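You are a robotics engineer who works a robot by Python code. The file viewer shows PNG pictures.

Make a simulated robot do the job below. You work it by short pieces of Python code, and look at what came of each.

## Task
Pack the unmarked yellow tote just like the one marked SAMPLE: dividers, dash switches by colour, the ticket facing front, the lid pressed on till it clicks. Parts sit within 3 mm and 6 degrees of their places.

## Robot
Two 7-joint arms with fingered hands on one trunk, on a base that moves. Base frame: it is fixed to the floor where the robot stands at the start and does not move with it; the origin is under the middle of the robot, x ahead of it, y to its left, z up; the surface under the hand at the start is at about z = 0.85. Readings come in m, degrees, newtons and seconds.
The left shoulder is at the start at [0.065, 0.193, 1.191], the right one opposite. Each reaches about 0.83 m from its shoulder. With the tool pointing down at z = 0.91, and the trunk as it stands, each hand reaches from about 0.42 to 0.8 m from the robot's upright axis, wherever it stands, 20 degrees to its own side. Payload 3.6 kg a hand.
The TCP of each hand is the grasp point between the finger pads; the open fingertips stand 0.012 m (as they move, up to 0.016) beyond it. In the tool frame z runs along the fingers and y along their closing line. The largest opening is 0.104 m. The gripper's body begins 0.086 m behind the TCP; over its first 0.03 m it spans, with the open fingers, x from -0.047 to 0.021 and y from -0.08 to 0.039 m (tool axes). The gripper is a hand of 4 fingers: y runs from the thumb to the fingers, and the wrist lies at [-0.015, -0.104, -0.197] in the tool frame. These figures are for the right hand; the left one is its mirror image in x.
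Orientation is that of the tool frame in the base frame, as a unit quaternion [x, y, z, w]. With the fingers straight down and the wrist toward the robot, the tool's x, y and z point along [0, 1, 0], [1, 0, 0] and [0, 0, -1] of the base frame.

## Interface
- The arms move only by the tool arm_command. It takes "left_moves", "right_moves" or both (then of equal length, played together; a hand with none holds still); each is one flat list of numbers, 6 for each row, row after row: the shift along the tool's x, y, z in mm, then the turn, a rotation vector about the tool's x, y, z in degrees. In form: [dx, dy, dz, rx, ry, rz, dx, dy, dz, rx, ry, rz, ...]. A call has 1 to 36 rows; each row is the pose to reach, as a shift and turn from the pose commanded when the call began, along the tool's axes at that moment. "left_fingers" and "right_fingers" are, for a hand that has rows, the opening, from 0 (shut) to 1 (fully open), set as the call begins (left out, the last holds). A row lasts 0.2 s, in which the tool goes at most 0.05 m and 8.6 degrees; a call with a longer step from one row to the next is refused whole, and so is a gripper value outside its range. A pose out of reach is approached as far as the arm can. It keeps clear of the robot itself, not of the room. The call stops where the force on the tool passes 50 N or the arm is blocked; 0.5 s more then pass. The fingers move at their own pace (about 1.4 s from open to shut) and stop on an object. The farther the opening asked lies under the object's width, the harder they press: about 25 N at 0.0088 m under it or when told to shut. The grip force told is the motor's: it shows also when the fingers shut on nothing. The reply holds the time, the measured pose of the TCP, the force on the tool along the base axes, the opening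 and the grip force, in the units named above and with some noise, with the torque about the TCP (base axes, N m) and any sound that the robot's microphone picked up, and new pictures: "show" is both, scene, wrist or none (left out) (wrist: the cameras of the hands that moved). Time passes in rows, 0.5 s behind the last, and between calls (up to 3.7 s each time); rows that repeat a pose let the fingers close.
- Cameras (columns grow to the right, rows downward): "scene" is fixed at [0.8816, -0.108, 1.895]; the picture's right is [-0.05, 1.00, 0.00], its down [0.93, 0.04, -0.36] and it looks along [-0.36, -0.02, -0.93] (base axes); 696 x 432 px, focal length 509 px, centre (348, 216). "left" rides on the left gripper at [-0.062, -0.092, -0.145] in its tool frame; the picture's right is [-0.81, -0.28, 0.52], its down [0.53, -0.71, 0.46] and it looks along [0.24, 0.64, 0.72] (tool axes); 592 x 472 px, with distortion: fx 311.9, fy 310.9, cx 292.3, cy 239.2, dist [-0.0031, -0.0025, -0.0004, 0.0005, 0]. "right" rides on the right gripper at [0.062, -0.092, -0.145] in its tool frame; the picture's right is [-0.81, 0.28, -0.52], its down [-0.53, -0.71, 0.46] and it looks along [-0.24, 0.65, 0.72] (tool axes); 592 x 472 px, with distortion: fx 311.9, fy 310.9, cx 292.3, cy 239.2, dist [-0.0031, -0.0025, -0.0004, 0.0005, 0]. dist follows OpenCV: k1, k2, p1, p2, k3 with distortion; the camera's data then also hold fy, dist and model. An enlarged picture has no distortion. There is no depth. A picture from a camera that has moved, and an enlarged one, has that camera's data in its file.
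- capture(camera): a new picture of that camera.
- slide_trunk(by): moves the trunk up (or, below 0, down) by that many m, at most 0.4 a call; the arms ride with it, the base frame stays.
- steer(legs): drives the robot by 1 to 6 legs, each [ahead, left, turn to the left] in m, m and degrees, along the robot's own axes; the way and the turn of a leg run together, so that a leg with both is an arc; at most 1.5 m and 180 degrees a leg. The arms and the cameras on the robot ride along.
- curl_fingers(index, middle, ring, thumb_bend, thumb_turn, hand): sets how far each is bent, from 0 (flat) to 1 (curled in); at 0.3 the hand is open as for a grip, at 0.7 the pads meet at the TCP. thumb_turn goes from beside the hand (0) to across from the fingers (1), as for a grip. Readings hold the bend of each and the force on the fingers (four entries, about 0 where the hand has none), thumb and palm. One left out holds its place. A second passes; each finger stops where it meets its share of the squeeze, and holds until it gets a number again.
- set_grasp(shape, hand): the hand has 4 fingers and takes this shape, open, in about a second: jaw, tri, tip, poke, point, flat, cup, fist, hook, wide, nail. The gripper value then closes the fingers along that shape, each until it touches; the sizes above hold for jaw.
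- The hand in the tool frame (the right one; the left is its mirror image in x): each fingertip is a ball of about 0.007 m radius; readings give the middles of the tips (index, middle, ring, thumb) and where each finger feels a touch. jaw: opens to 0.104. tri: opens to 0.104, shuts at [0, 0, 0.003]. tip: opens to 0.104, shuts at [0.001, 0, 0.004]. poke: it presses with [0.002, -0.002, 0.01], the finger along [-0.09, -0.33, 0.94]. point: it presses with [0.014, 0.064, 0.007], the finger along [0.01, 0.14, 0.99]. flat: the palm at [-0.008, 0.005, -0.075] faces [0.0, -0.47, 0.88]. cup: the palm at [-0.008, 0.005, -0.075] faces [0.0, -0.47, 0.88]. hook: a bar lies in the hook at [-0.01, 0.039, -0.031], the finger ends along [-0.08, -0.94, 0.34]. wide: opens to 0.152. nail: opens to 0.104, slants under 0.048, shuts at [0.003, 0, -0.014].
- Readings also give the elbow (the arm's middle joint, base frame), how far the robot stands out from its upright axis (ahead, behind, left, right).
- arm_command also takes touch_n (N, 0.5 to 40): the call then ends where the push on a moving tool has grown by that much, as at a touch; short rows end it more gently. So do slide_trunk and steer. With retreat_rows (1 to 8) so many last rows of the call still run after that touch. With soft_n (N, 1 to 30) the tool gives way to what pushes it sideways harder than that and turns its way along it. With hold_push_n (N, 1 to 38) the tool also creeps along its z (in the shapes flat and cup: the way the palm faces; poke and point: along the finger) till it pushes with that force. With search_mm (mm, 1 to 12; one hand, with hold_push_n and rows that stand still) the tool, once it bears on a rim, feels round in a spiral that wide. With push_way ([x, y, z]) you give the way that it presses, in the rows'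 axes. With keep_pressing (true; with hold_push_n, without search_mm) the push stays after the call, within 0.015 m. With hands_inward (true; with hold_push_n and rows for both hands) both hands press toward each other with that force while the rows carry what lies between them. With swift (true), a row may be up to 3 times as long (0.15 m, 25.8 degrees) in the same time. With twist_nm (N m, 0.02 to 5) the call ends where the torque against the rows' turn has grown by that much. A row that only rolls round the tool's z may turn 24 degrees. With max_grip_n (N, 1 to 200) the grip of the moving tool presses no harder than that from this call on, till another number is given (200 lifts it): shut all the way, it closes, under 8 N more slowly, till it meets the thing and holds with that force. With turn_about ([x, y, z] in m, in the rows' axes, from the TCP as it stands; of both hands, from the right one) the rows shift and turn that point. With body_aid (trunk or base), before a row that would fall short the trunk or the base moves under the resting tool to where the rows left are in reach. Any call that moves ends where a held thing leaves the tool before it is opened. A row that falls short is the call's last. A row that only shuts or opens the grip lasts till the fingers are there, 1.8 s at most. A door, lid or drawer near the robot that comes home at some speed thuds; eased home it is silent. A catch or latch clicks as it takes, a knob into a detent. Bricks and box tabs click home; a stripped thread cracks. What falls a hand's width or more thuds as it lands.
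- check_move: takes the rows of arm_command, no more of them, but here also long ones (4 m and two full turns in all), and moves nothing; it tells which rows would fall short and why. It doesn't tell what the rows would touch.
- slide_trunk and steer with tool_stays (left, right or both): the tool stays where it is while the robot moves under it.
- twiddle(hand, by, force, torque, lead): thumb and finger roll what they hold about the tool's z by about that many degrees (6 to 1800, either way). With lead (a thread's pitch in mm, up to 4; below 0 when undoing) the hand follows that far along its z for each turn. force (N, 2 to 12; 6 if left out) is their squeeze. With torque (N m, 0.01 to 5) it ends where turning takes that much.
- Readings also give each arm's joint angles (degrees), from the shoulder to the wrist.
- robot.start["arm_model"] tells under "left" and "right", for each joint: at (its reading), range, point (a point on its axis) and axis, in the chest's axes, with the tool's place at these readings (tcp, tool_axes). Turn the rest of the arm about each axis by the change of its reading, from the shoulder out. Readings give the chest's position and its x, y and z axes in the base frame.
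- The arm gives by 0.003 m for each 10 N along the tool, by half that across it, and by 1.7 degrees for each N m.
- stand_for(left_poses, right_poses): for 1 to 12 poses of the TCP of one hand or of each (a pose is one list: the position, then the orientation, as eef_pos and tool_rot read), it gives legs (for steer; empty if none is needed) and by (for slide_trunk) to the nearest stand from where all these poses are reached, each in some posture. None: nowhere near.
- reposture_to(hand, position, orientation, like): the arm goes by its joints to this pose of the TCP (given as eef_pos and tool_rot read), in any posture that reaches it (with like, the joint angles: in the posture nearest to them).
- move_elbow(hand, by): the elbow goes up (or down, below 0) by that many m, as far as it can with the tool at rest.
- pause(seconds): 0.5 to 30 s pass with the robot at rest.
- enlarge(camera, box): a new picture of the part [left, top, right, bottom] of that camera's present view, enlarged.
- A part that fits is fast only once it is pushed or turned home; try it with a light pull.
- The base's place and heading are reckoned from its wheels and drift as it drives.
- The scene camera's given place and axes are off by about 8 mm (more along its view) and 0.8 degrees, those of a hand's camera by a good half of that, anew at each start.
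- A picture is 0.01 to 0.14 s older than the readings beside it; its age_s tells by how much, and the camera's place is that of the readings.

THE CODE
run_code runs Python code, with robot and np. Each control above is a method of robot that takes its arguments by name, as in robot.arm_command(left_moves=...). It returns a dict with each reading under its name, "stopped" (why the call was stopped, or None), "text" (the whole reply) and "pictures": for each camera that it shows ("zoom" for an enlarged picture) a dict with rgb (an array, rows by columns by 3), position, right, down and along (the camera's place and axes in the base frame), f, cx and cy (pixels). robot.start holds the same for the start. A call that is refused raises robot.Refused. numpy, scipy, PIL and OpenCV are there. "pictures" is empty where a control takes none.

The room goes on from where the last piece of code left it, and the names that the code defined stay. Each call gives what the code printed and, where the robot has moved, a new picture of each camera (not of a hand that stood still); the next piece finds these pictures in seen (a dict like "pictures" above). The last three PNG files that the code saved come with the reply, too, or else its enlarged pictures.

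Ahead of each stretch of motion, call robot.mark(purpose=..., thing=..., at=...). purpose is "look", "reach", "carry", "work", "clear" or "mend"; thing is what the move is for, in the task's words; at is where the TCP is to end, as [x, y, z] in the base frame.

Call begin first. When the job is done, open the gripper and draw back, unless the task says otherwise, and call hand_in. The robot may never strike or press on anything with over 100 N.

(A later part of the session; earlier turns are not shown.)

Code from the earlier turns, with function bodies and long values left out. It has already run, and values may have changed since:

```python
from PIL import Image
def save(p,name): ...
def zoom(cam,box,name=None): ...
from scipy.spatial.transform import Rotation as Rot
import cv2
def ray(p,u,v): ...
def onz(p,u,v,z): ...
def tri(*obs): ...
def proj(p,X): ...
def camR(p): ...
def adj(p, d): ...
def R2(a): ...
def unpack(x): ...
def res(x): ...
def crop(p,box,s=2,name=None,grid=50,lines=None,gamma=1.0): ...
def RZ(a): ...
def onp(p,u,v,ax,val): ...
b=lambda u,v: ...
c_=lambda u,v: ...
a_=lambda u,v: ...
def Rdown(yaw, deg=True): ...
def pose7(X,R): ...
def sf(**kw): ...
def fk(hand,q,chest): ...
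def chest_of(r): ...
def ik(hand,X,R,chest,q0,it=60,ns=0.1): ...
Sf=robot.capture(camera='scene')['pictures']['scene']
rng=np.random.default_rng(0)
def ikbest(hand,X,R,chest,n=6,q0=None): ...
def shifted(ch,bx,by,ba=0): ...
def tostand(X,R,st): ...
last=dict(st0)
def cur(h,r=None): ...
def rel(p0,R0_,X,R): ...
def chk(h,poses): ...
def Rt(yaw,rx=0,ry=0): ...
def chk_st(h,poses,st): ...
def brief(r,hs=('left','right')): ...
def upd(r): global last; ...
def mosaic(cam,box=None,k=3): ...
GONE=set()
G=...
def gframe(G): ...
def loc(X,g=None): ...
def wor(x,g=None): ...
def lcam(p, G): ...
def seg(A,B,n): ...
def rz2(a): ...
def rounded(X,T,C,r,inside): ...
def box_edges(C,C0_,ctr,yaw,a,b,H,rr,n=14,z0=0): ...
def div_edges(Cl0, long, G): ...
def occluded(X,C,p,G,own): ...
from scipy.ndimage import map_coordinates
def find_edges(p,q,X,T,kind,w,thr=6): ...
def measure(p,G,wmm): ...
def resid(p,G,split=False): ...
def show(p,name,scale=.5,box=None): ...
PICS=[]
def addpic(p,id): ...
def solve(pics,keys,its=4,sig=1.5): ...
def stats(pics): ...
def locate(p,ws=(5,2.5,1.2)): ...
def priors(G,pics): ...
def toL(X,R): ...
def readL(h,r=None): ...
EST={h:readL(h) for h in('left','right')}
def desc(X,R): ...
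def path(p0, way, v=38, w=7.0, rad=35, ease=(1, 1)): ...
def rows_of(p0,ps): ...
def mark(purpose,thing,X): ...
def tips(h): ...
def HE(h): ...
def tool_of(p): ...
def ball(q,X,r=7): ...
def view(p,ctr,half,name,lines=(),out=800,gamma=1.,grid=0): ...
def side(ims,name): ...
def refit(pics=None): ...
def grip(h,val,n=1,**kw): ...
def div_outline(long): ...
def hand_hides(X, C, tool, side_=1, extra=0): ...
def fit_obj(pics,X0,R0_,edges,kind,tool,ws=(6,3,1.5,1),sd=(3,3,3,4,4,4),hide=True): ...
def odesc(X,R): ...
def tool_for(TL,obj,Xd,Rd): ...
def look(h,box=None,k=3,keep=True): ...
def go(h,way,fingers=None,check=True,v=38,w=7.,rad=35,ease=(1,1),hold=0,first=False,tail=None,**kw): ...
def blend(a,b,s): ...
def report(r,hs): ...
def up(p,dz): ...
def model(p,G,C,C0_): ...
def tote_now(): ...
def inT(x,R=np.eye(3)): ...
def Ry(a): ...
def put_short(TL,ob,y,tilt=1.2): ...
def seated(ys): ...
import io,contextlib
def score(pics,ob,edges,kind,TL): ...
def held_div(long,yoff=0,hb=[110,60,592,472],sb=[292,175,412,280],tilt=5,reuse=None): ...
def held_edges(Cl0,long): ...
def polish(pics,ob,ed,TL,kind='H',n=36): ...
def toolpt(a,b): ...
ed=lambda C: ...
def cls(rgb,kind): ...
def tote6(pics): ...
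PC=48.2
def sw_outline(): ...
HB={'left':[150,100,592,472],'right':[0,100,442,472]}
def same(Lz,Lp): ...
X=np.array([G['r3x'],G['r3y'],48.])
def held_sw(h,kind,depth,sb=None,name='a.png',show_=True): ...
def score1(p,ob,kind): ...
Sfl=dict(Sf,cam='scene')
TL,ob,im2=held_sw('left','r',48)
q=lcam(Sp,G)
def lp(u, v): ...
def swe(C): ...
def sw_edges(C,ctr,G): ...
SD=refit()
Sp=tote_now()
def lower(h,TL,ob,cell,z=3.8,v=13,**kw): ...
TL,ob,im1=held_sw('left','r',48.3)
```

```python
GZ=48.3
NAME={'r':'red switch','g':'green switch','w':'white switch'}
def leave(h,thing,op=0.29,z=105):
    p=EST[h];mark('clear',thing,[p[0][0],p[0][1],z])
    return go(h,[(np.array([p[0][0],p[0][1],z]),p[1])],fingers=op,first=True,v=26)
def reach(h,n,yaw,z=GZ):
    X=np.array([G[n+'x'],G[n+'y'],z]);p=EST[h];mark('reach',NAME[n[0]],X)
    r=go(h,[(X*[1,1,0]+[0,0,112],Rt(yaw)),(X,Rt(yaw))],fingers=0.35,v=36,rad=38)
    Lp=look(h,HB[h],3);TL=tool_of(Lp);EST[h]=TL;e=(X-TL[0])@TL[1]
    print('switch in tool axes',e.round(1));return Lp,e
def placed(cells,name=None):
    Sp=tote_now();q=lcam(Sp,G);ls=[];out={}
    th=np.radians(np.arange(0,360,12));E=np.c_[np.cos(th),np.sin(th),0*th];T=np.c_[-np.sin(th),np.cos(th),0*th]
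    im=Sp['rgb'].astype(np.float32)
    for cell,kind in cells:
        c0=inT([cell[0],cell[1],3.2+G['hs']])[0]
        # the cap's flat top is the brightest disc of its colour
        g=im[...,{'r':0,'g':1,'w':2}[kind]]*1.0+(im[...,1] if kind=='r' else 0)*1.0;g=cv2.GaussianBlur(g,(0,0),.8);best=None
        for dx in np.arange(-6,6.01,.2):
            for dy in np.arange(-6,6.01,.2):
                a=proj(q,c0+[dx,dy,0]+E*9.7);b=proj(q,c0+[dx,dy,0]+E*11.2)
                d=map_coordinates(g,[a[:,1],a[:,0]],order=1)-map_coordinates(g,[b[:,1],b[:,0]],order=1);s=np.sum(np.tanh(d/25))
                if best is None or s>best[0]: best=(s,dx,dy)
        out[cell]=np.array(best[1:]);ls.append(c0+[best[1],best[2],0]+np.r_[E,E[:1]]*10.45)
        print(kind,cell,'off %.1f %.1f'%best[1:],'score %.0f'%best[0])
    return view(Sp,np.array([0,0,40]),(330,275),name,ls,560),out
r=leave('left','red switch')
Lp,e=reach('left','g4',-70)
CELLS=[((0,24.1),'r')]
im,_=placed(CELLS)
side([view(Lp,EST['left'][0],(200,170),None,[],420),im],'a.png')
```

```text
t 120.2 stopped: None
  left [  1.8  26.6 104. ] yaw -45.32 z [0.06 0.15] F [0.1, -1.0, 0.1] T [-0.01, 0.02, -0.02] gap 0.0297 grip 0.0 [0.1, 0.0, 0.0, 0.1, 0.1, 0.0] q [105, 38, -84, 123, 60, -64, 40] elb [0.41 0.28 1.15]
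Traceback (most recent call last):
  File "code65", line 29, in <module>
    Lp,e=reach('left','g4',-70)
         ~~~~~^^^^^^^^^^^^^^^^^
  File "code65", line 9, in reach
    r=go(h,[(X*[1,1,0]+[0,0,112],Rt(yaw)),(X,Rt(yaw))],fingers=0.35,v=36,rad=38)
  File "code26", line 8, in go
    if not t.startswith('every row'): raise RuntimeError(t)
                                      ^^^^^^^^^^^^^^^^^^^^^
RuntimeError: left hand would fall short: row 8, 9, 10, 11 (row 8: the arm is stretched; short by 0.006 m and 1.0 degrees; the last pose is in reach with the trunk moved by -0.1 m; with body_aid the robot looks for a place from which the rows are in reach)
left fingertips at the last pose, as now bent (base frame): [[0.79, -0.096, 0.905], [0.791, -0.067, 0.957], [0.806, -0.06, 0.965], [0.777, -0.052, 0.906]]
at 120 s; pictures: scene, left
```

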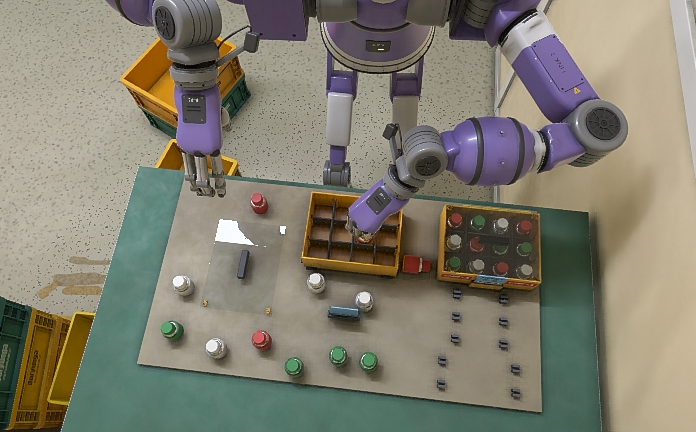

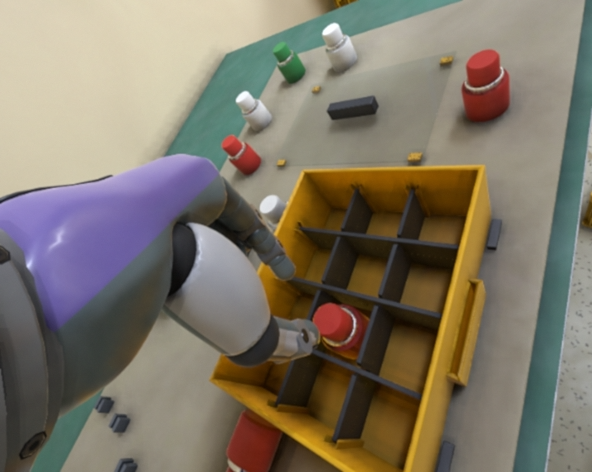

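```python
Lp,e=reach('left','g4',-25)
CELLS=[((0,24.1),'r')]
im,_=placed(CELLS)
side([view(Lp,EST['left'][0],(200,170),None,[],420),im],'a.png')
```

```text
t 122.8 stopped: None
  left [255.7  59.2  50. ] yaw -24.96 z [-0.03 -0.16] F [0.0, -0.4, 0.1] T [-0.02, 0.03, 0.0] gap 0.0345 grip 0.0 [0.1, 0.1, 0.1, 0.0, 0.0, 0.0] q [103, 12, -81, 52, 69, -50, 13] elb [0.46 0.15 1.13]
L38_ 60 med 0.49 in 0.92 [ 0.58 -0.19  0.55 -0.04 -0.04  0.02]
switch in tool axes [ 0.1 -0.2  1.1]
tote [np.float64(0.86), np.float64(0.9), np.float64(0.03)] 46 0.15
r (0, 24.1) off 0.4 0.8 score 30
at 123 s; pictures: scene, left, a.png
```

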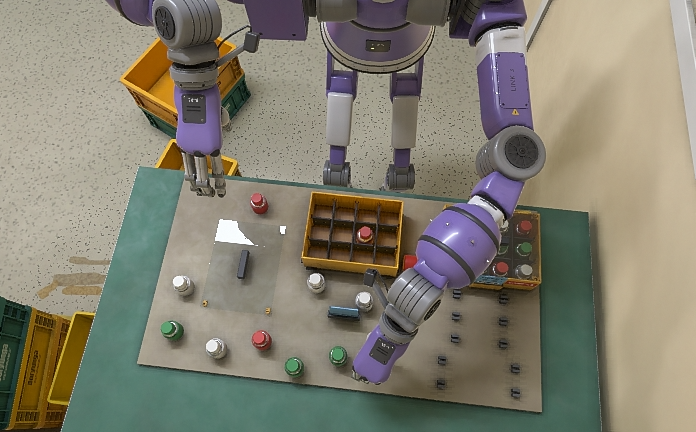

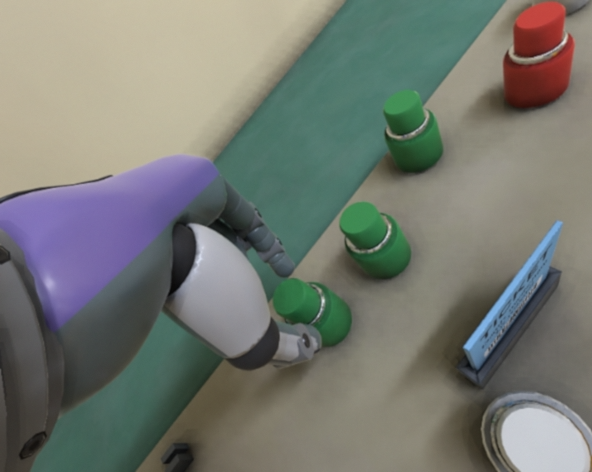

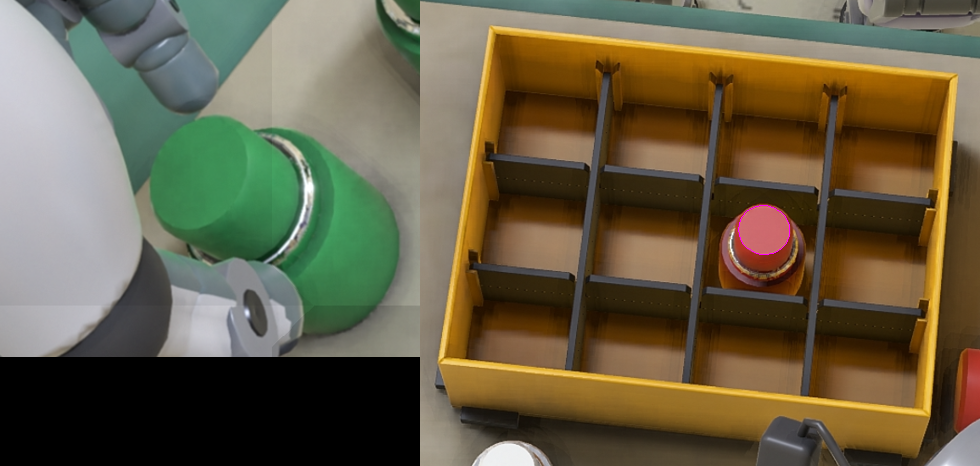

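```python
INH={}
def take(h,n):
    r=grip(h,0,max_grip_n=9);GONE.add(n)
    TL,ob,ims=held_sw(h,n[0],EST[h][0][2],name=None)
    mid=ob[0]+ob[1]@[0,0,30]
    INH[h]=(np.r_[mid[:2],0]-TL[0])@TL[1]   # the foot's middle in the tool frame; it still stands on the board
    print('in hand',INH[h].round(1));return ims
def carry(h,n,cell,yaw,z=7.5,zc=145):
    R=Rt(yaw);X=inT([cell[0],cell[1],z])[0]-R@INH[h];p=EST[h];mark('carry',NAME[n[0]],X-[0,0,3.3])
    r=go(h,[(p[0]*[1,1,0]+[0,0,zc],p[1]),(X*[1,1,0]+[0,0,zc],R),(X+[0,0,55],R)],v=24,w=6,rad=24,tail=None,ease=(1,0)) if False else None
    ps=[(p[0]*[1,1,0]+[0,0,zc],p[1]),(X*[1,1,0]+[0,0,zc],R),(X,R)]
    r=go(h,ps,v=23,w=6,rad=24)
    if r['stopped']: raise RuntimeError(r['stopped'])
    TL,ob,ims=held_sw(h,n[0],INH[h][2],name=None)
    foot=TL[0]+TL[1]@INH[h];mid=ob[0]+ob[1]@[0,0,36];c0=inT([cell[0],cell[1],3.3])[0]
    print('foot off',(foot-c0).round(1),'seen at the shoulder',(mid-c0)[:2].round(1));return ims,foot
im1=take('left','g4')
im2,foot=carry('left','g4',(PC,24.1),-80)
side(im1[:1]+im2,'a.png')
```

```text
t 123.9 stopped: None
  left [255.5  59.4  49.9] yaw -24.96 z [-0.03 -0.16] F [-0.2, -0.9, 0.2] T [0.01, 0.0, 0.01] gap 0.0197 grip 8.8 [7.3, 0.0, 0.1, 0.0, 7.4, 0.0] q [103, 12, -81, 52, 69, -50, 14] elb [0.46 0.15 1.13]
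   left_mean force [0.34, -0.32, 0.22]
   left_touch [[-0.0012, 0.0102, 0.0041], None, None, [0.0008, -0.0135, 0.0028]]
   right_mean force [0.1, 0.22, -0.15]
left tip [[-0.9, 14.6, 4.3], [8.8, -2.6, -48.4], [24.7, -6.9, -58.3], [0.4, -18.9, 2.9]] [0.64, 0.94, 0.97, 0.61, 1.0]
L39_ 46 med 0.50 in 0.85 [ 0.27 -0.05  0.83 -0.03 -0.03  0.02]
tool [255.3  58.7  49.6] yaw -24.96 z [ 0.06 -0.21]
  fit [(29, 0.29, 27), (0, None, 0)] sd [0.36 0.11 0.9  0.22 0.59 1.43]
 score 28 switch [255.   58.1   0.6] turn(x,y,z) [-0.5  -0.96 -0.  ] top in tool [-0.6 -1.1 -4.9]
in hand [-0.4 -0.7 49.6]
t 128.3 stopped: None
  left [49.9 24.4 55.7] yaw -79.51 z [-0.11 -0.01] F [0.1, -0.3, -0.3] T [-0.01, 0.02, -0.01] gap 0.019 grip 9.5 [9.1, 0.1, 0.1, 0.1, 9.2, 0.1] q [97, 32, -79, 96, 89, -58, -25] elb [0.42 0.25 1.11]
   left_touch [[-0.0009, 0.0109, 0.0037], None, None, [-0.0011, -0.0127, 0.0022]]
L40_ 59 med 0.30 in 0.93 [-0.03 -0.47  0.47 -0.04  0.03 -0.01]
tool [49.8 24.9 55.5] yaw -79.55 z [-0.06 -0.11]
  fit [(16, 0.4, 14), (0, None, 0)] sd [1.11 2.08 1.65 2.52 1.82 1.43]
 score 15 switch [54.1 25.   6.8] turn(x,y,z) [-0.3  -6.44 -0.  ] top in tool [-1.6 -0.7 -4.9]
foot off [0.1 0.4 2.6] seen at the shoulder [1.1 0.1]
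at 128 s; pictures: scene, left, a.png
```

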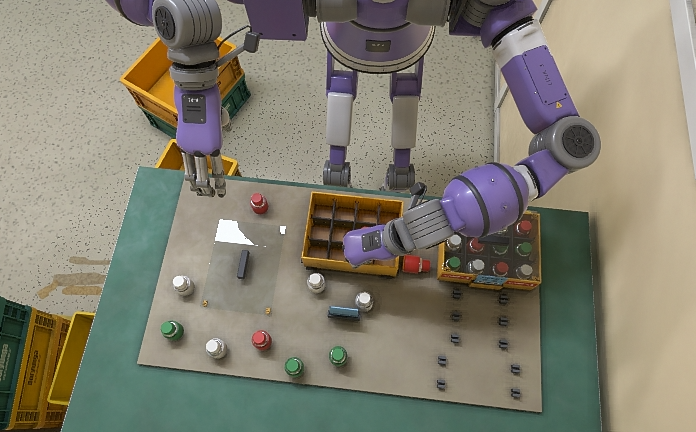

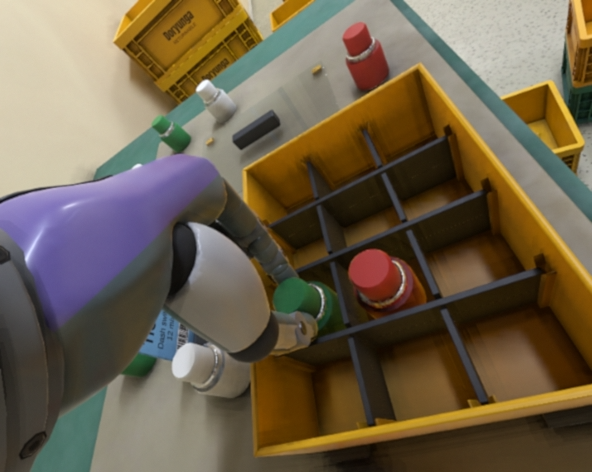

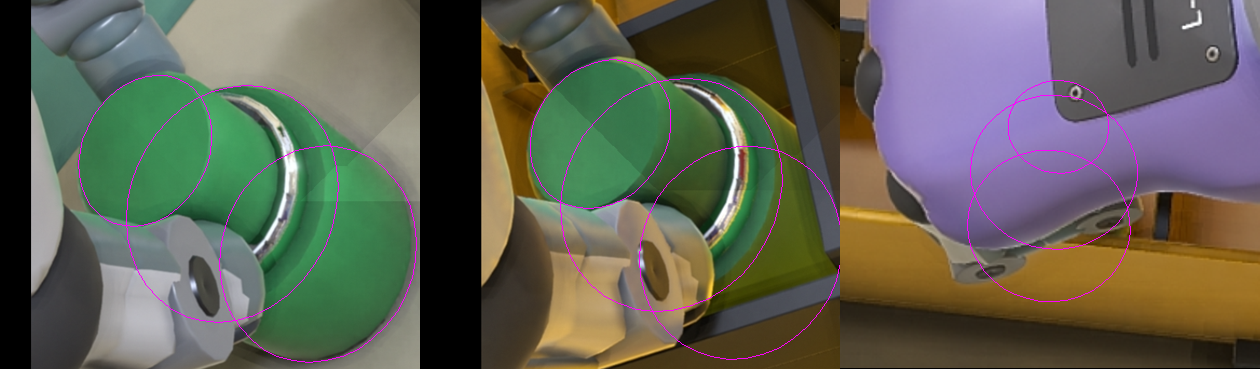

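```python
def nudge(h,foot,cell,z=4.0):
    d=inT([cell[0],cell[1],z])[0]-foot;return go(h,[(EST[h][0]+d,EST[h][1])],v=6)
r=nudge('left',foot,(PC,24.1))
r=leave('left','green switch')
Lp,e=reach('left','g3',-25)
CELLS+=[((PC,24.1),'g')]
im,_=placed(CELLS)
side([view(Lp,EST['left'][0],(200,170),None,[],420),im],'a.png')
```

```text
t 129.0 stopped: None
  left [50.2 25.  54.8] yaw -79.51 z [-0.11 -0.01] F [-0.6, 0.7, 0.4] T [0.03, 0.01, 0.02] gap 0.019 grip 8.7 [9.1, 0.0, 0.0, 0.0, 9.3, 0.0] q [97, 32, -79, 96, 89, -58, -25] elb [0.42 0.25 1.1 ]
   left_touch [[-0.0002, 0.0114, 0.0038], None, None, [-0.0007, -0.013, 0.0029]]
t 131.2 stopped: None
  left [ 49.4  23.6 105.9] yaw -80.09 z [ 0.13 -0.1 ] F [0.1, -0.7, 0.4] T [0.04, 0.01, 0.0] gap 0.0314 grip 0.2 [0.0, 0.0, 0.0, 0.0, 0.0, 0.1] q [101, 32, -76, 98, 92, -63, -23] elb [0.43 0.26 1.13]
t 134.1 stopped: None
  left [250.9  -1.3  48.4] yaw -25.06 z [-0.03  0.25] F [0.1, 0.0, 1.2] T [0.04, -0.04, 0.0] gap 0.0359 grip 0.1 [0.0, 0.0, 0.0, 0.1, 0.1, 0.0] q [104, 3, -81, 46, 65, -51, 17] elb [0.46 0.1  1.13]
L41_ 61 med 0.44 in 0.95 [ 0.47  0.24  0.44  0.05 -0.03 -0.05]
switch in tool axes [ 1.4 -1.1 -0. ]
tote [np.float64(0.89), np.float64(0.87), np.float64(-0.0)] 37 0.08
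r (0, 24.1) off 0.4 0.8 score 30
g (48.2, 24.1) off 0.0 -0.8 score 29
at 134 s; pictures: scene, left, a.png
```

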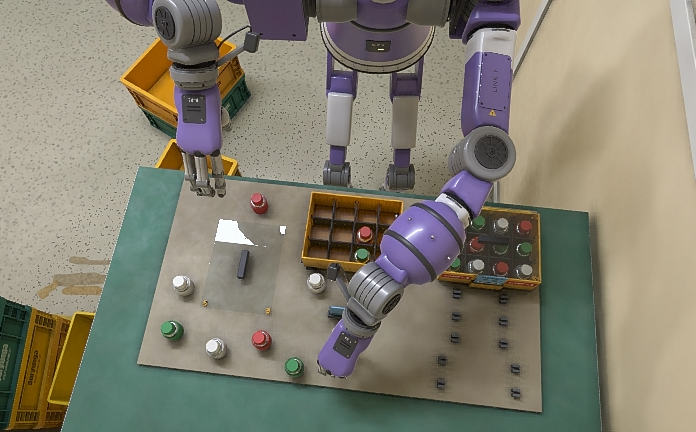

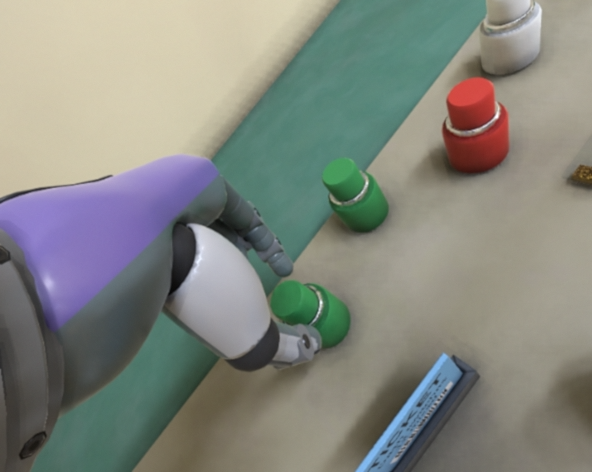

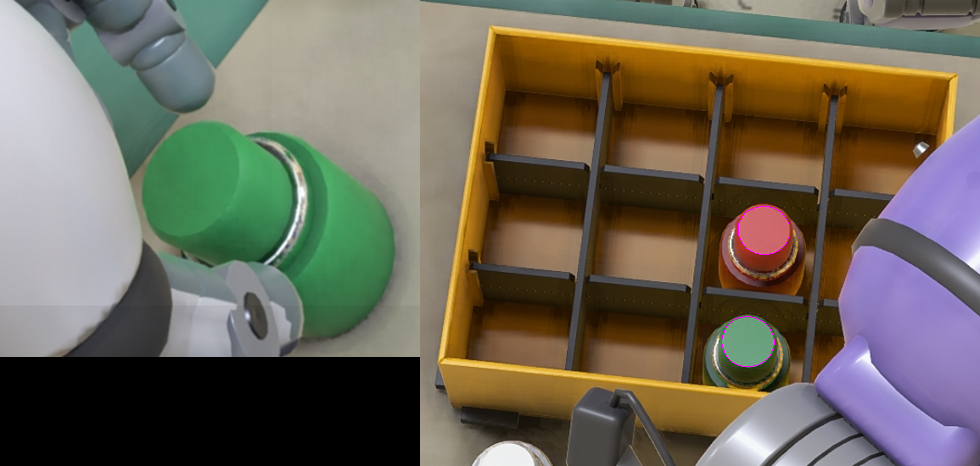

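```python
def centre(h,e,dz=0):
    d=np.array([e[0]+(.4 if h=='left' else -.4),e[1]+.7,0]);p=EST[h]
    return go(h,[(p[0]+p[1]@d+[0,0,dz],p[1])],v=6)
r=centre('left',e,1.6)
im1=take('left','g3')
im2,foot=carry('left','g3',(-PC,72.3),-45,z=68.5-INH['left'][2])
side(im1[:1]+im2,'a.png')
```

```text
t 134.6 stopped: None
  left [251.6   0.1  50.1] yaw -25.06 z [-0.03  0.25] F [0.0, -0.2, -0.3] T [0.0, -0.03, 0.01] gap 0.0359 grip 0.1 [0.1, 0.0, 0.0, 0.0, 0.0, 0.0] q [104, 4, -81, 46, 65, -52, 18] elb [0.46 0.1  1.13]
t 136.1 stopped: None
  left [251.6   0.1  50.2] yaw -25.06 z [-0.03  0.25] F [0.4, 0.2, -0.6] T [-0.01, -0.02, 0.01] gap 0.0196 grip 9.2 [8.4, 0.1, 0.0, 0.0, 8.3, 0.0] q [104, 4, -81, 47, 65, -52, 18] elb [0.46 0.1  1.13]
   left_mean force [-0.07, 0.11, 0.28]
   left_touch [[-0.0002, 0.0112, 0.0041], None, None, [0.0002, -0.0131, 0.0024]]
   right_mean force [0.1, 0.02, -0.02]
left tip [[-0.9, 14.9, 3.8], [8.4, -4.7, -51.9], [25.0, -7.4, -59.6], [0.0, -17.1, 2.8]] [0.63, 0.95, 0.98, 0.62, 1.0]
L42_ 44 med 0.32 in 0.95 [-0.21 -0.06  0.08 -0.03  0.02  0.01]
tool [251.6  -1.   49.3] yaw -25.11 z [-0.02  0.3 ]
  fit [(32, 0.42, 30), (0, None, 0)] sd [0.43 0.09 1.05 0.2  0.68 1.43]
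 score 31 switch [251.1  -1.5  -0.5] turn(x,y,z) [0.18 0.37 0.01] top in tool [-0.7  0.1 -4.1]
in hand [-0.9  0.1 49.3]
t 141.2 stopped: None
  left [-47.3  72.8  68.3] yaw -45.17 z [ 0.04 -0.36] F [0.4, -0.5, -1.7] T [0.0, 0.03, -0.02] gap 0.0196 grip 8.7 [8.7, 0.0, 0.1, 0.1, 8.7, 0.0] q [99, 50, -86, 134, 52, -61, 41] elb [0.37 0.33 1.13]
   left_touch [[-0.0013, 0.0113, 0.0038], None, None, [-0.0013, -0.0134, 0.0023]]
L43_ 50 med 0.31 in 0.90 [-0.67  0.48  0.66 -0.   -0.04  0.01]
tool [-46.5  73.7  68.9] yaw -45.13 z [-0.05 -0.44]
  fit [(16, 0.38, 13), (0, None, 0)] sd [3.56 2.05 1.52 2.61 4.81 1.43]
 score 13 switch [-41.3  71.7  19.8] turn(x,y,z) [-1.44 -7.24 -0.04] top in tool [-1.7 -0.7 -4.4]
foot off [ 0.2 -0.6 16.3] seen at the shoulder [ 1.4 -0.6]
at 141 s; pictures: scene, left, a.png
```

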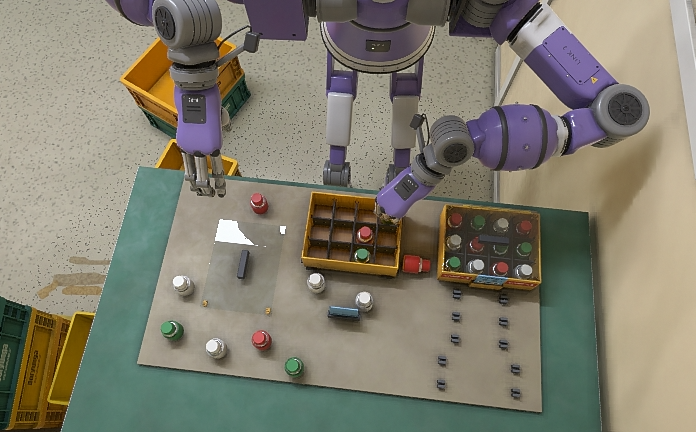

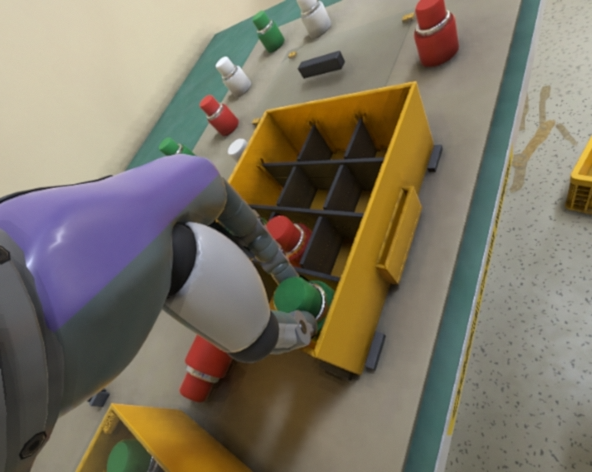

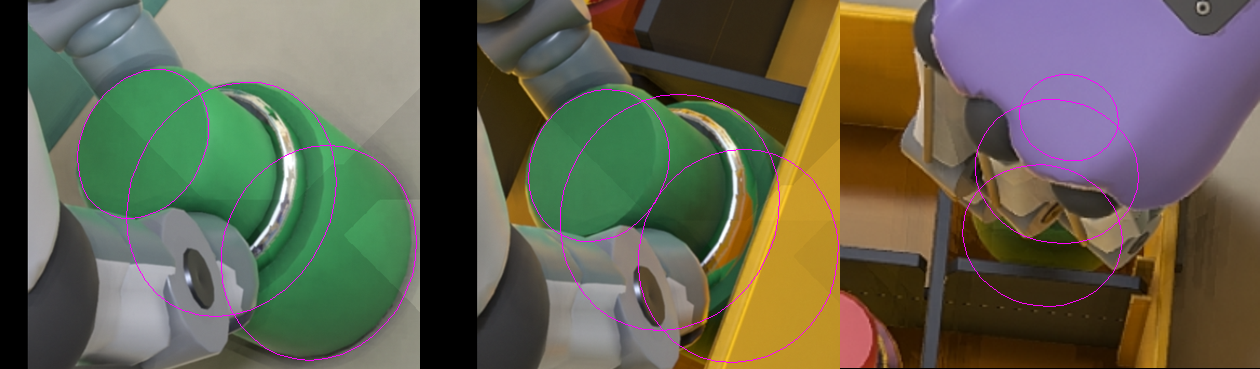

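```python
r=leave('left','green switch',op=0.265,z=110)
Lp,e=reach('left','w3',-60,z=49)
CELLS+=[((-PC,72.3),'g')]
im,_=placed(CELLS)
side([view(Lp,EST['left'][0],(200,170),None,[],420),im],'a.png')
```

```text
t 143.5 stopped: None
  left [-47.2  74.8 109.4] yaw -45.17 z [-0.01 -0.26] F [-0.7, 0.5, 0.5] T [0.02, -0.02, -0.02] gap 0.0254 grip 0.0 [0.0, 0.1, 0.1, 0.0, 0.1, 0.0] q [104, 50, -82, 136, 60, -64, 40] elb [0.37 0.33 1.15]
t 145.7 stopped: None
  left [138.9  38.3  49.3] yaw -59.93 z [0. 0.] F [0.0, 0.2, 0.9] T [-0.02, -0.01, -0.03] gap 0.032 grip 0.1 [0.1, 1.4, 0.0, 0.1, 0.0, 0.0] q [101, 27, -83, 80, 85, -52, -14] elb [0.44 0.23 1.12]
   left_touch [None, [0.007, 0.0344, -0.0279], None, None]
L44_ 58 med 0.35 in 1.00 [ 0.52  0.99 -0.3   0.11 -0.01  0.03]
switch in tool axes [-0.5 -0.   0.1]
tote [np.float64(0.82), np.float64(0.84), np.float64(-0.05)] 45 0.31
r (0, 24.1) off 0.4 1.0 score 30
g (48.2, 24.1) off 0.2 -0.6 score 29
g (-48.2, 72.3) off 0.4 0.2 score 28
at 146 s; pictures: scene, left, a.png
```

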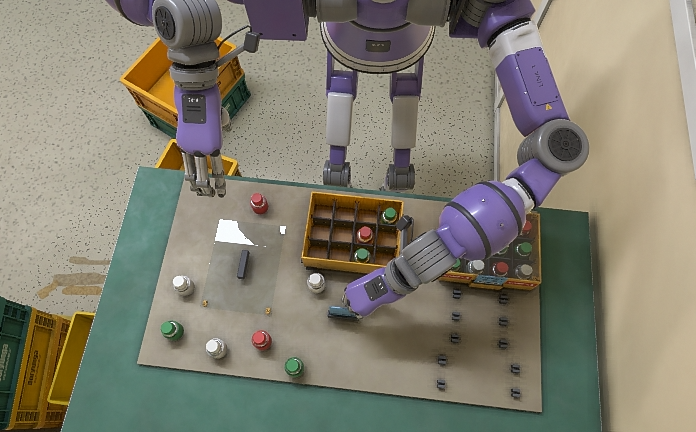

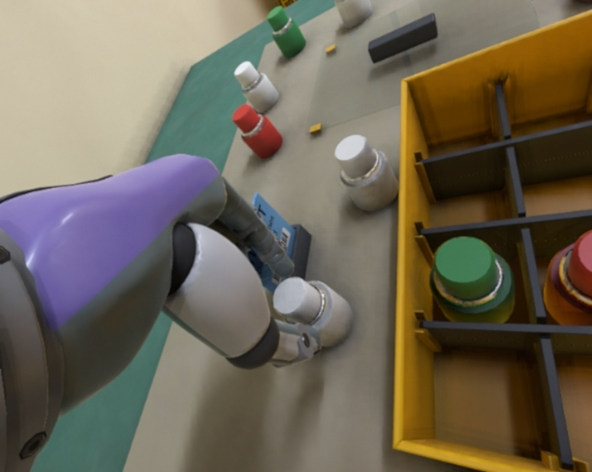

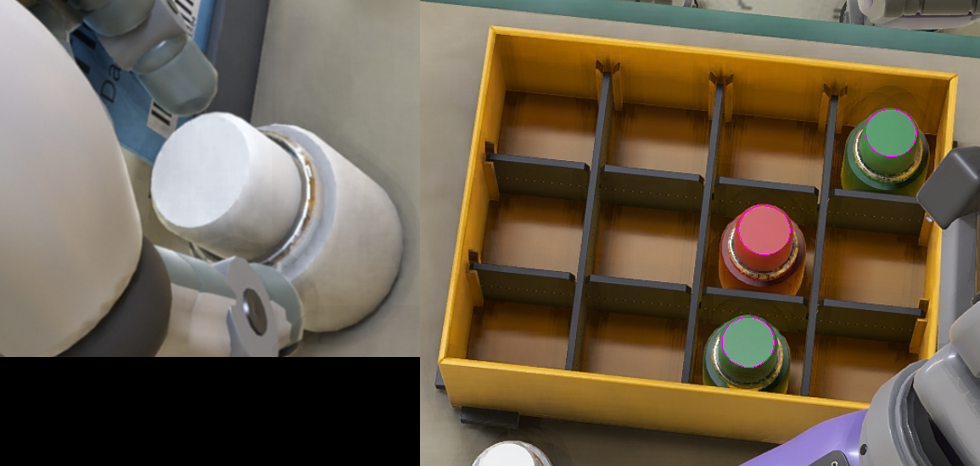

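```python
tips('left')
Rp=look('right',[40,100,200,260],4)
Rz_=same(mosaic('right',[60,130,150,210],6),Rp)
Sp=mosaic('scene',[315,280,385,330],6)
tk=np.array([[167.5,28,30],[167.5,28,72.5],[167.5,-28,72.5],[167.5,-28,30]])
side([view(Rz_,np.array([160,12,65]),(220,200),None,[tk],560,gamma=.8),view(Sp,np.array([160,12,65]),(150,136),None,[tk],560,gamma=.7)],'a.png')
```

```text
left tip [[0.1, 24.7, 4.7], [9.4, -3.4, -46.9], [24.8, -7.1, -56.2], [-0.3, -26.1, 2.7]] [0.55, 0.93, 0.95, 0.57, 1.0]
R45_ 52 med 0.24 in 0.92 [ 0.05 -0.07  0.12 -0.02 -0.02  0.01]
at 146 s; pictures: a.png
```

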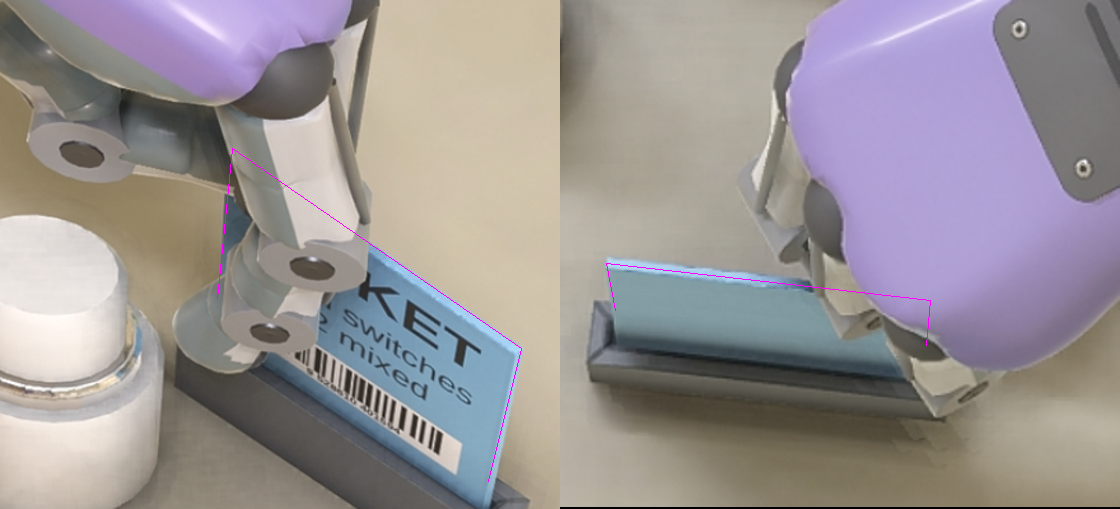

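```python
_cls2=cls
def cls(rgb,kind):
    r,g,b=rgb[...,0],rgb[...,1],rgb[...,2]
    if kind=='w': return (rgb.min(-1)>95)&(b>.9*r)&(b<1.15*r)&(g<1.07*r)
    return _cls2(rgb,kind)
def take(h,n):
    r=grip(h,0,max_grip_n=9);GONE.add(n)
    TL,ob,ims=held_sw(h,n[0],EST[h][0][2],name=None)
    mid=ob[0]+ob[1]@[0,0,30];v=(np.r_[mid[:2],0]-TL[0])@TL[1];d=np.array([-.6 if h=='left' else .6,-.4])
    if np.linalg.norm(v[:2]-d)>2: print('odd fit',v)
    INH[h]=np.r_[np.clip(v[:2],d-2,d+2),v[2]]
    print('in hand',INH[h].round(1));return ims
im1=take('left','w3')
im2,foot=carry('left','w3',(0,72.3),-12,z=5.0)
side(im1[:1]+im2,'a.png')
```

```text
t 147.2 stopped: None
  left [138.7  38.4  49.3] yaw -59.79 z [0.08 0.14] F [-0.5, -0.4, -0.2] T [0.0, -0.02, -0.01] gap 0.0161 grip 8.7 [9.5, 0.0, 0.1, 0.0, 9.5, 0.0] q [101, 27, -83, 80, 85, -52, -14] elb [0.44 0.23 1.12]
   left_mean force [0.02, -0.25, 0.59]
   left_touch [[-0.0002, 0.0105, 0.0042], None, None, [0.0003, -0.0131, 0.0031]]
   right_mean force [-0.22, -0.17, 0.11]
left tip [[-0.6, 15.3, 4.1], [8.9, -2.8, -51.9], [25.5, -7.3, -61.4], [1.1, -18.6, 3.9]] [0.63, 0.96, 0.99, 0.63, 1.0]
L46_ 51 med 0.42 in 0.98 [ 0.4   0.72 -0.35  0.1  -0.01  0.05]
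tool [138.7  38.   49.1] yaw -59.87 z [0.15 0.11]
  fit [(15, 0.24, 13), (1, 0.37, 1)] sd [0.37 1.31 0.9  1.72 0.58 1.43]
 score 16 switch [136.3  39.8   3.4] turn(x,y,z) [ 0.63 -0.52  0.01] top in tool [-1.9 -2.5 -8.2]
odd fit [-1.7221 -2.5812 49.0708]
in hand [-1.7 -2.4 49.1]
t 151.2 stopped: None
  left [ 3.3 74.6 54.8] yaw -12.24 z [-0.31  0.19] F [-0.1, 0.4, -0.3] T [0.0, -0.01, -0.02] gap 0.0162 grip 9.3 [9.6, 0.1, 0.0, 0.1, 9.5, 0.0] q [103, 40, -93, 128, 39, -78, 78] elb [0.41 0.28 1.13]
   left_touch [[0.0003, 0.0104, 0.0035], None, None, [0.0004, -0.0127, 0.0024]]
L47_ 26 med 0.29 in 0.96 [-0.37  0.02 -0.61 -0.    0.06 -0.02]
tool [ 3.2 73.8 54.6] yaw -12.18 z [-0.28  0.18]
  fit [(17, 0.4, 15), (0, None, 0)] sd [2.04 0.62 1.15 0.95 2.9  1.43]
 score 15 switch [ 4.  78.4  3.5] turn(x,y,z) [5.33 0.96 0.01] top in tool [-0.1  1.8 -2.7]
foot off [-0.7 -0.3  2.2] seen at the shoulder [3.7 1.9]
at 151 s; pictures: scene, left, a.png
```

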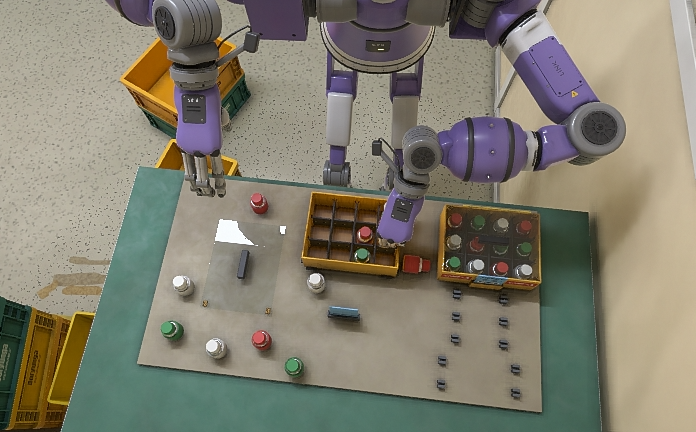

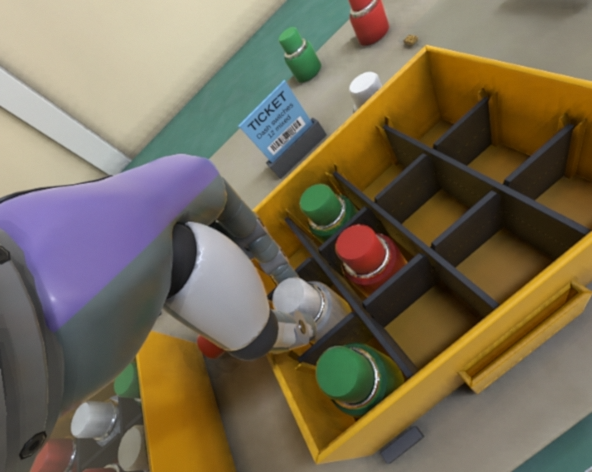

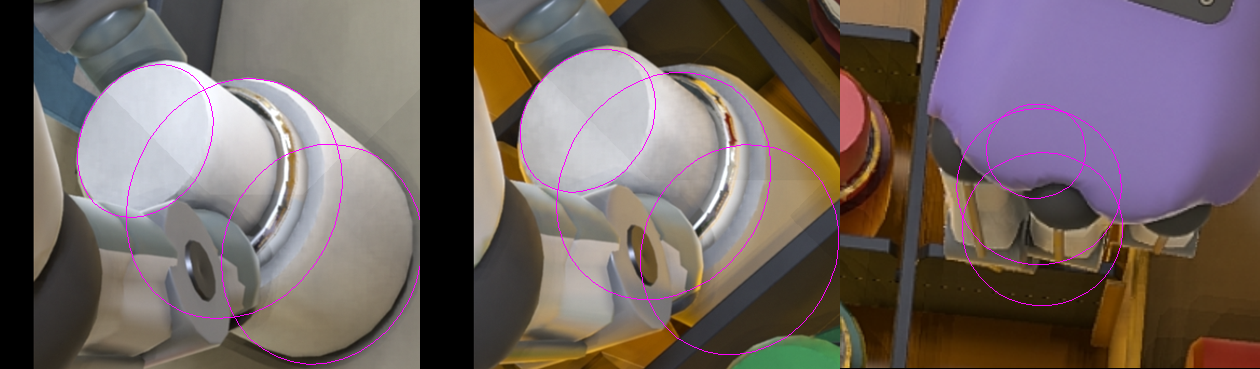

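```python
def take(h,n):
    r=grip(h,0,max_grip_n=9);GONE.add(n)
    Lp=look(h,HB[h],3);TL=tool_of(Lp);EST[h]=TL
    Lz=same(mosaic(h,[262,250,410,368] if h=='left' else [182,250,330,368],5),Lp)
    ob=fit_obj([Lz],np.array([G[n+'x'],G[n+'y'],0]),np.eye(3),swe,n[0],TL,hide=False,ws=(2.5,1.5,1),sd=(2,2,.05,.05,.05,.05))
    v=(ob[0]-TL[0])@TL[1];INH[h]=v;print('tool',desc(*TL),'switch',odesc(*ob),'in hand',v.round(1))
    return [view(Lz,ob[0]+[0,0,35],(250,220),None,[o@ob[1].T+ob[0] for o in sw_outline()],420)]
def carry(h,n,cell,yaw,z=5.,zc=145):
    R=Rt(yaw);X=inT([cell[0],cell[1],z])[0]-R@INH[h];p=EST[h];mark('carry',NAME[n[0]],X)
    r=go(h,[(p[0]*[1,1,0]+[0,0,zc],p[1]),(X*[1,1,0]+[0,0,zc],R),(X,R)],v=23,w=6,rad=24)
    if r['stopped']: raise RuntimeError(r['stopped'])
    Lp=look(h,HB[h],3);TL=tool_of(Lp);EST[h]=TL
    Lz=same(mosaic(h,[262,250,410,368] if h=='left' else [182,250,330,368],5),Lp)
    foot=TL[0]+TL[1]@INH[h];c0=inT([cell[0],cell[1],3.3])[0]
    print('tool',desc(*TL),'foot off',(foot-c0).round(1))
    return [view(Lz,foot+[0,0,35],(250,220),None,[o+foot for o in sw_outline()],420)],foot
INH['left']=np.array([-.5,-.3,49.1]);foot=EST['left'][0]+EST['left'][1]@INH['left']
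print(foot-inT([0,72.3,3.3])[0])
r=nudge('left',foot,(0,72.3))
r=leave('left','white switch',z=110);CELLS+=[((0,72.3),'w')]
Lp=look('left',[60,60,592,472],3);EST['left']=tool_of(Lp)
Sp=mosaic('scene',[385,235,445,290],6);view(Sp,np.array([50,135,17]),(150,130),'a.png',[],500)
```

```text
[1.6574 0.4333 2.1703]
t 152.0 stopped: None
  left [ 2.6 75.1 54.2] yaw -12.24 z [-0.31  0.19] F [0.4, 0.3, -0.8] T [-0.03, 0.01, -0.02] gap 0.0162 grip 8.4 [9.5, 0.0, 0.0, 0.0, 9.5, 0.0] q [103, 39, -93, 128, 39, -78, 78] elb [0.41 0.29 1.13]
   left_touch [[-0.0005, 0.0111, 0.004], None, None, [0.001, -0.0135, 0.0032]]
t 154.5 stopped: None
  left [ -0.7  74.  108.1] yaw -12.24 z [-0.22  0.26] F [0.6, -0.6, -0.3] T [0.0, 0.01, 0.03] gap 0.0309 grip 0.1 [0.1, 0.1, 0.0, 0.0, 0.1, 0.0] q [109, 40, -88, 131, 49, -82, 77] elb [0.41 0.29 1.16]
L48_ 99 med 0.33 in 0.94 [-0.55 -0.21  0.44  0.01  0.    0.01]
at 155 s; pictures: scene, left, a.png
```

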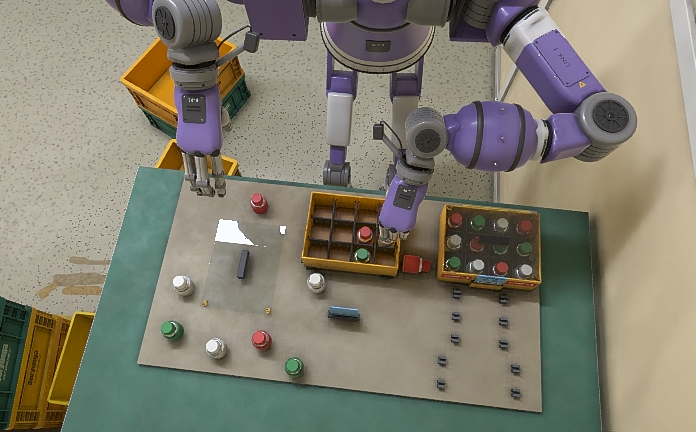

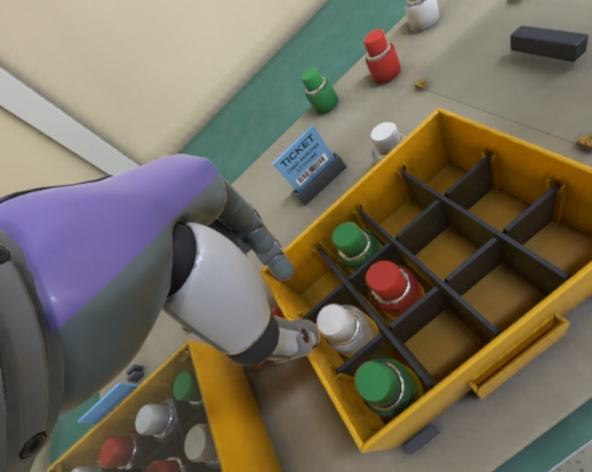

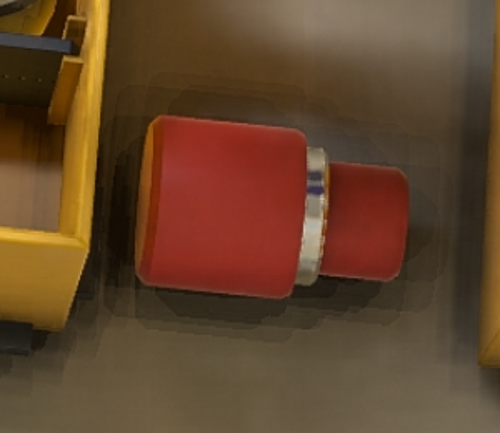

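```python
def Rl(yaw,lean): # lean>0: the hand's top leans toward the tool's +x
    return Rdown(yaw)@Ry(-lean)
print(Rl(0,15)[:,2])
def chkL(h,poses):
    t=robot.check_move(**{h+'_moves':rows_of(EST[h],poses)})['text'];return t.split('\n')[0][:230]
ch=chest_of(last)
def ikpath(h,poses,q=None):
    q=np.array(last[h+'_joint angles']) if q is None else q;o,Rg=gframe(G);p0=EST[h]
    for X,R in path(p0,poses,v=60,w=12):
        q,e,m,el=ik(h,wor(X),Rg@R,ch,q,it=12,ns=.05)
    return q,e,m,el
pre=[(np.array([48,136,110.]),Rl(0,15)),(np.array([48,136,21.]),Rl(0,15)),(np.array([55,136,120.]),Rl(0,15))]
for X,yaw in [((200,200),0),((200,200),-20),((220,200),-45),((230,160),-70),((230,130),-90),((150,200),20)]:
    ps=pre+[(np.r_[X,90.],Rl(yaw,-58)),(np.r_[X,26.],Rl(yaw,-58))]
    q,e,m,el=ikpath('left',ps);R=Rl(yaw,-58)
    print(X,yaw,q.round(0),round(e*1000,1),el.round(2),'cam',(ps[-1][0]+R@[-63,-93,-147]).round(0),'wrist',(ps[-1][0]+R@[15,-104,-197]).round(0),chkL('left',ps))
Image.new('RGB',(8,8)).save('a.png')
```

```text
[ 0.     -0.2588 -0.9659]
(200, 200) 0 [ 105.    7. -110.   63.   27.  -90.   48.] 0.0 [0.46 0.12 1.12] cam [107.  42.  50.] wrist [ 96.  41. 143.] every row is in reach
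(200, 200) -20 [ 104.   21. -108.   83.   14.  -81.   42.] 0.0 [0.45 0.2  1.12] cam [59. 83. 50.] wrist [ 48.  86. 143.] every row is in reach
(220, 200) -45 [  99.   34. -101.   91.    2.  -56.   28.] 0.0 [0.41 0.26 1.11] cam [ 42. 154.  50.] wrist [ 34. 161. 143.] every row is in reach
(230, 160) -70 [ 96.  39. -95.  89.   5. -27.  10.] 0.0 [0.4  0.29 1.1 ] cam [ 50. 193.  50.] wrist [ 45. 203. 143.] every row is in reach
(230, 130) -90 [ 103.   38. -106.   81.   29.   -1.  -15.] 0.0 [0.41 0.28 1.13] cam [ 72. 223.  50.] wrist [ 71. 234. 143.] every row is in reach
(150, 200) 20 [ 106.    0. -114.   54.   42. -103.   57.] 0.0 [0.46 0.09 1.12] cam [117.  20.  50.] wrist [107.  15. 143.] every row is in reach
at 155 s; pictures: scene, a.png
```

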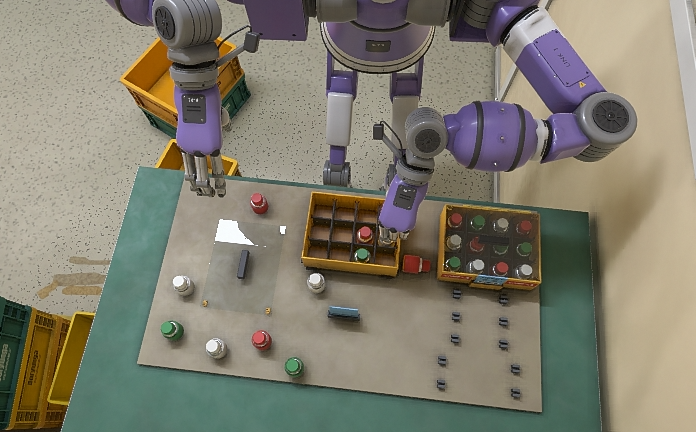

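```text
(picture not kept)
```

```python
q=lcam(Sp,G);Rlie=Rot.from_euler('x',-90,degrees=True).as_matrix()
ob=fit_obj([Sp,Lp],np.array([48,112.8,17.85]),Rlie,swe,'r',None,hide=False,ws=(3,2,1),sd=(3,3,.1,.1,.1,4));ax=ob[1][:,2]
print(ob[0],ax);yawS=np.degrees(np.arctan2(ax[1],ax[0]))-90
Rg_=Rl(yawS,10);Bc=ob[0]+ax*22.5-[0,0,.5];Xg=Bc-Rg_@[0,-.5,3.5];print(yawS,Xg)
mark('mend','fallen red switch',Xg)
r=go('left',[(Xg*[1,1,0]+[0,0,112],Rg_),(Xg+[0,0,30],Rg_)],fingers=0.46,v=24,rad=25)
Lp=look('left',HB['left'],3);EST['left']=tool_of(Lp);print(desc(*EST['left']))
view(Lp,EST['left'][0]-[0,0,15],(300,250),'a.png',[o@ob[1].T+ob[0] for o in sw_outline()],500)
```

```text
fit [(34, 0.38, 29), (6, 0.42, 6)] sd [0.15 0.18 0.24 0.16 0.14 0.31]
[ 48.6186 114.2139  18.224 ] [0.0008 1.     0.0008]
-0.047839091204139095 [ 49.1379 137.3212  21.1883]
t 156.5 stopped: None
  left [ 49.8 137.1  52.9] yaw 0.27 z [ 0.01 -9.85] F [-0.2, -0.7, -0.7] T [-0.03, 0.02, 0.0] gap 0.0458 grip 0.0 [0.1, 0.0, 0.1, 0.1, 0.0, 0.0] q [99, 51, -88, 122, 41, -66, 80] elb [0.36 0.34 1.13]
L49_ 23 med 0.43 in 1.00 [ 0.34 -0.43  0.06 -0.02  0.03 -0.02]
[ 49.7 136.4  51.1] yaw 0.25 z [ 0.12 -9.97]
at 157 s; pictures: scene, left, a.png
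```

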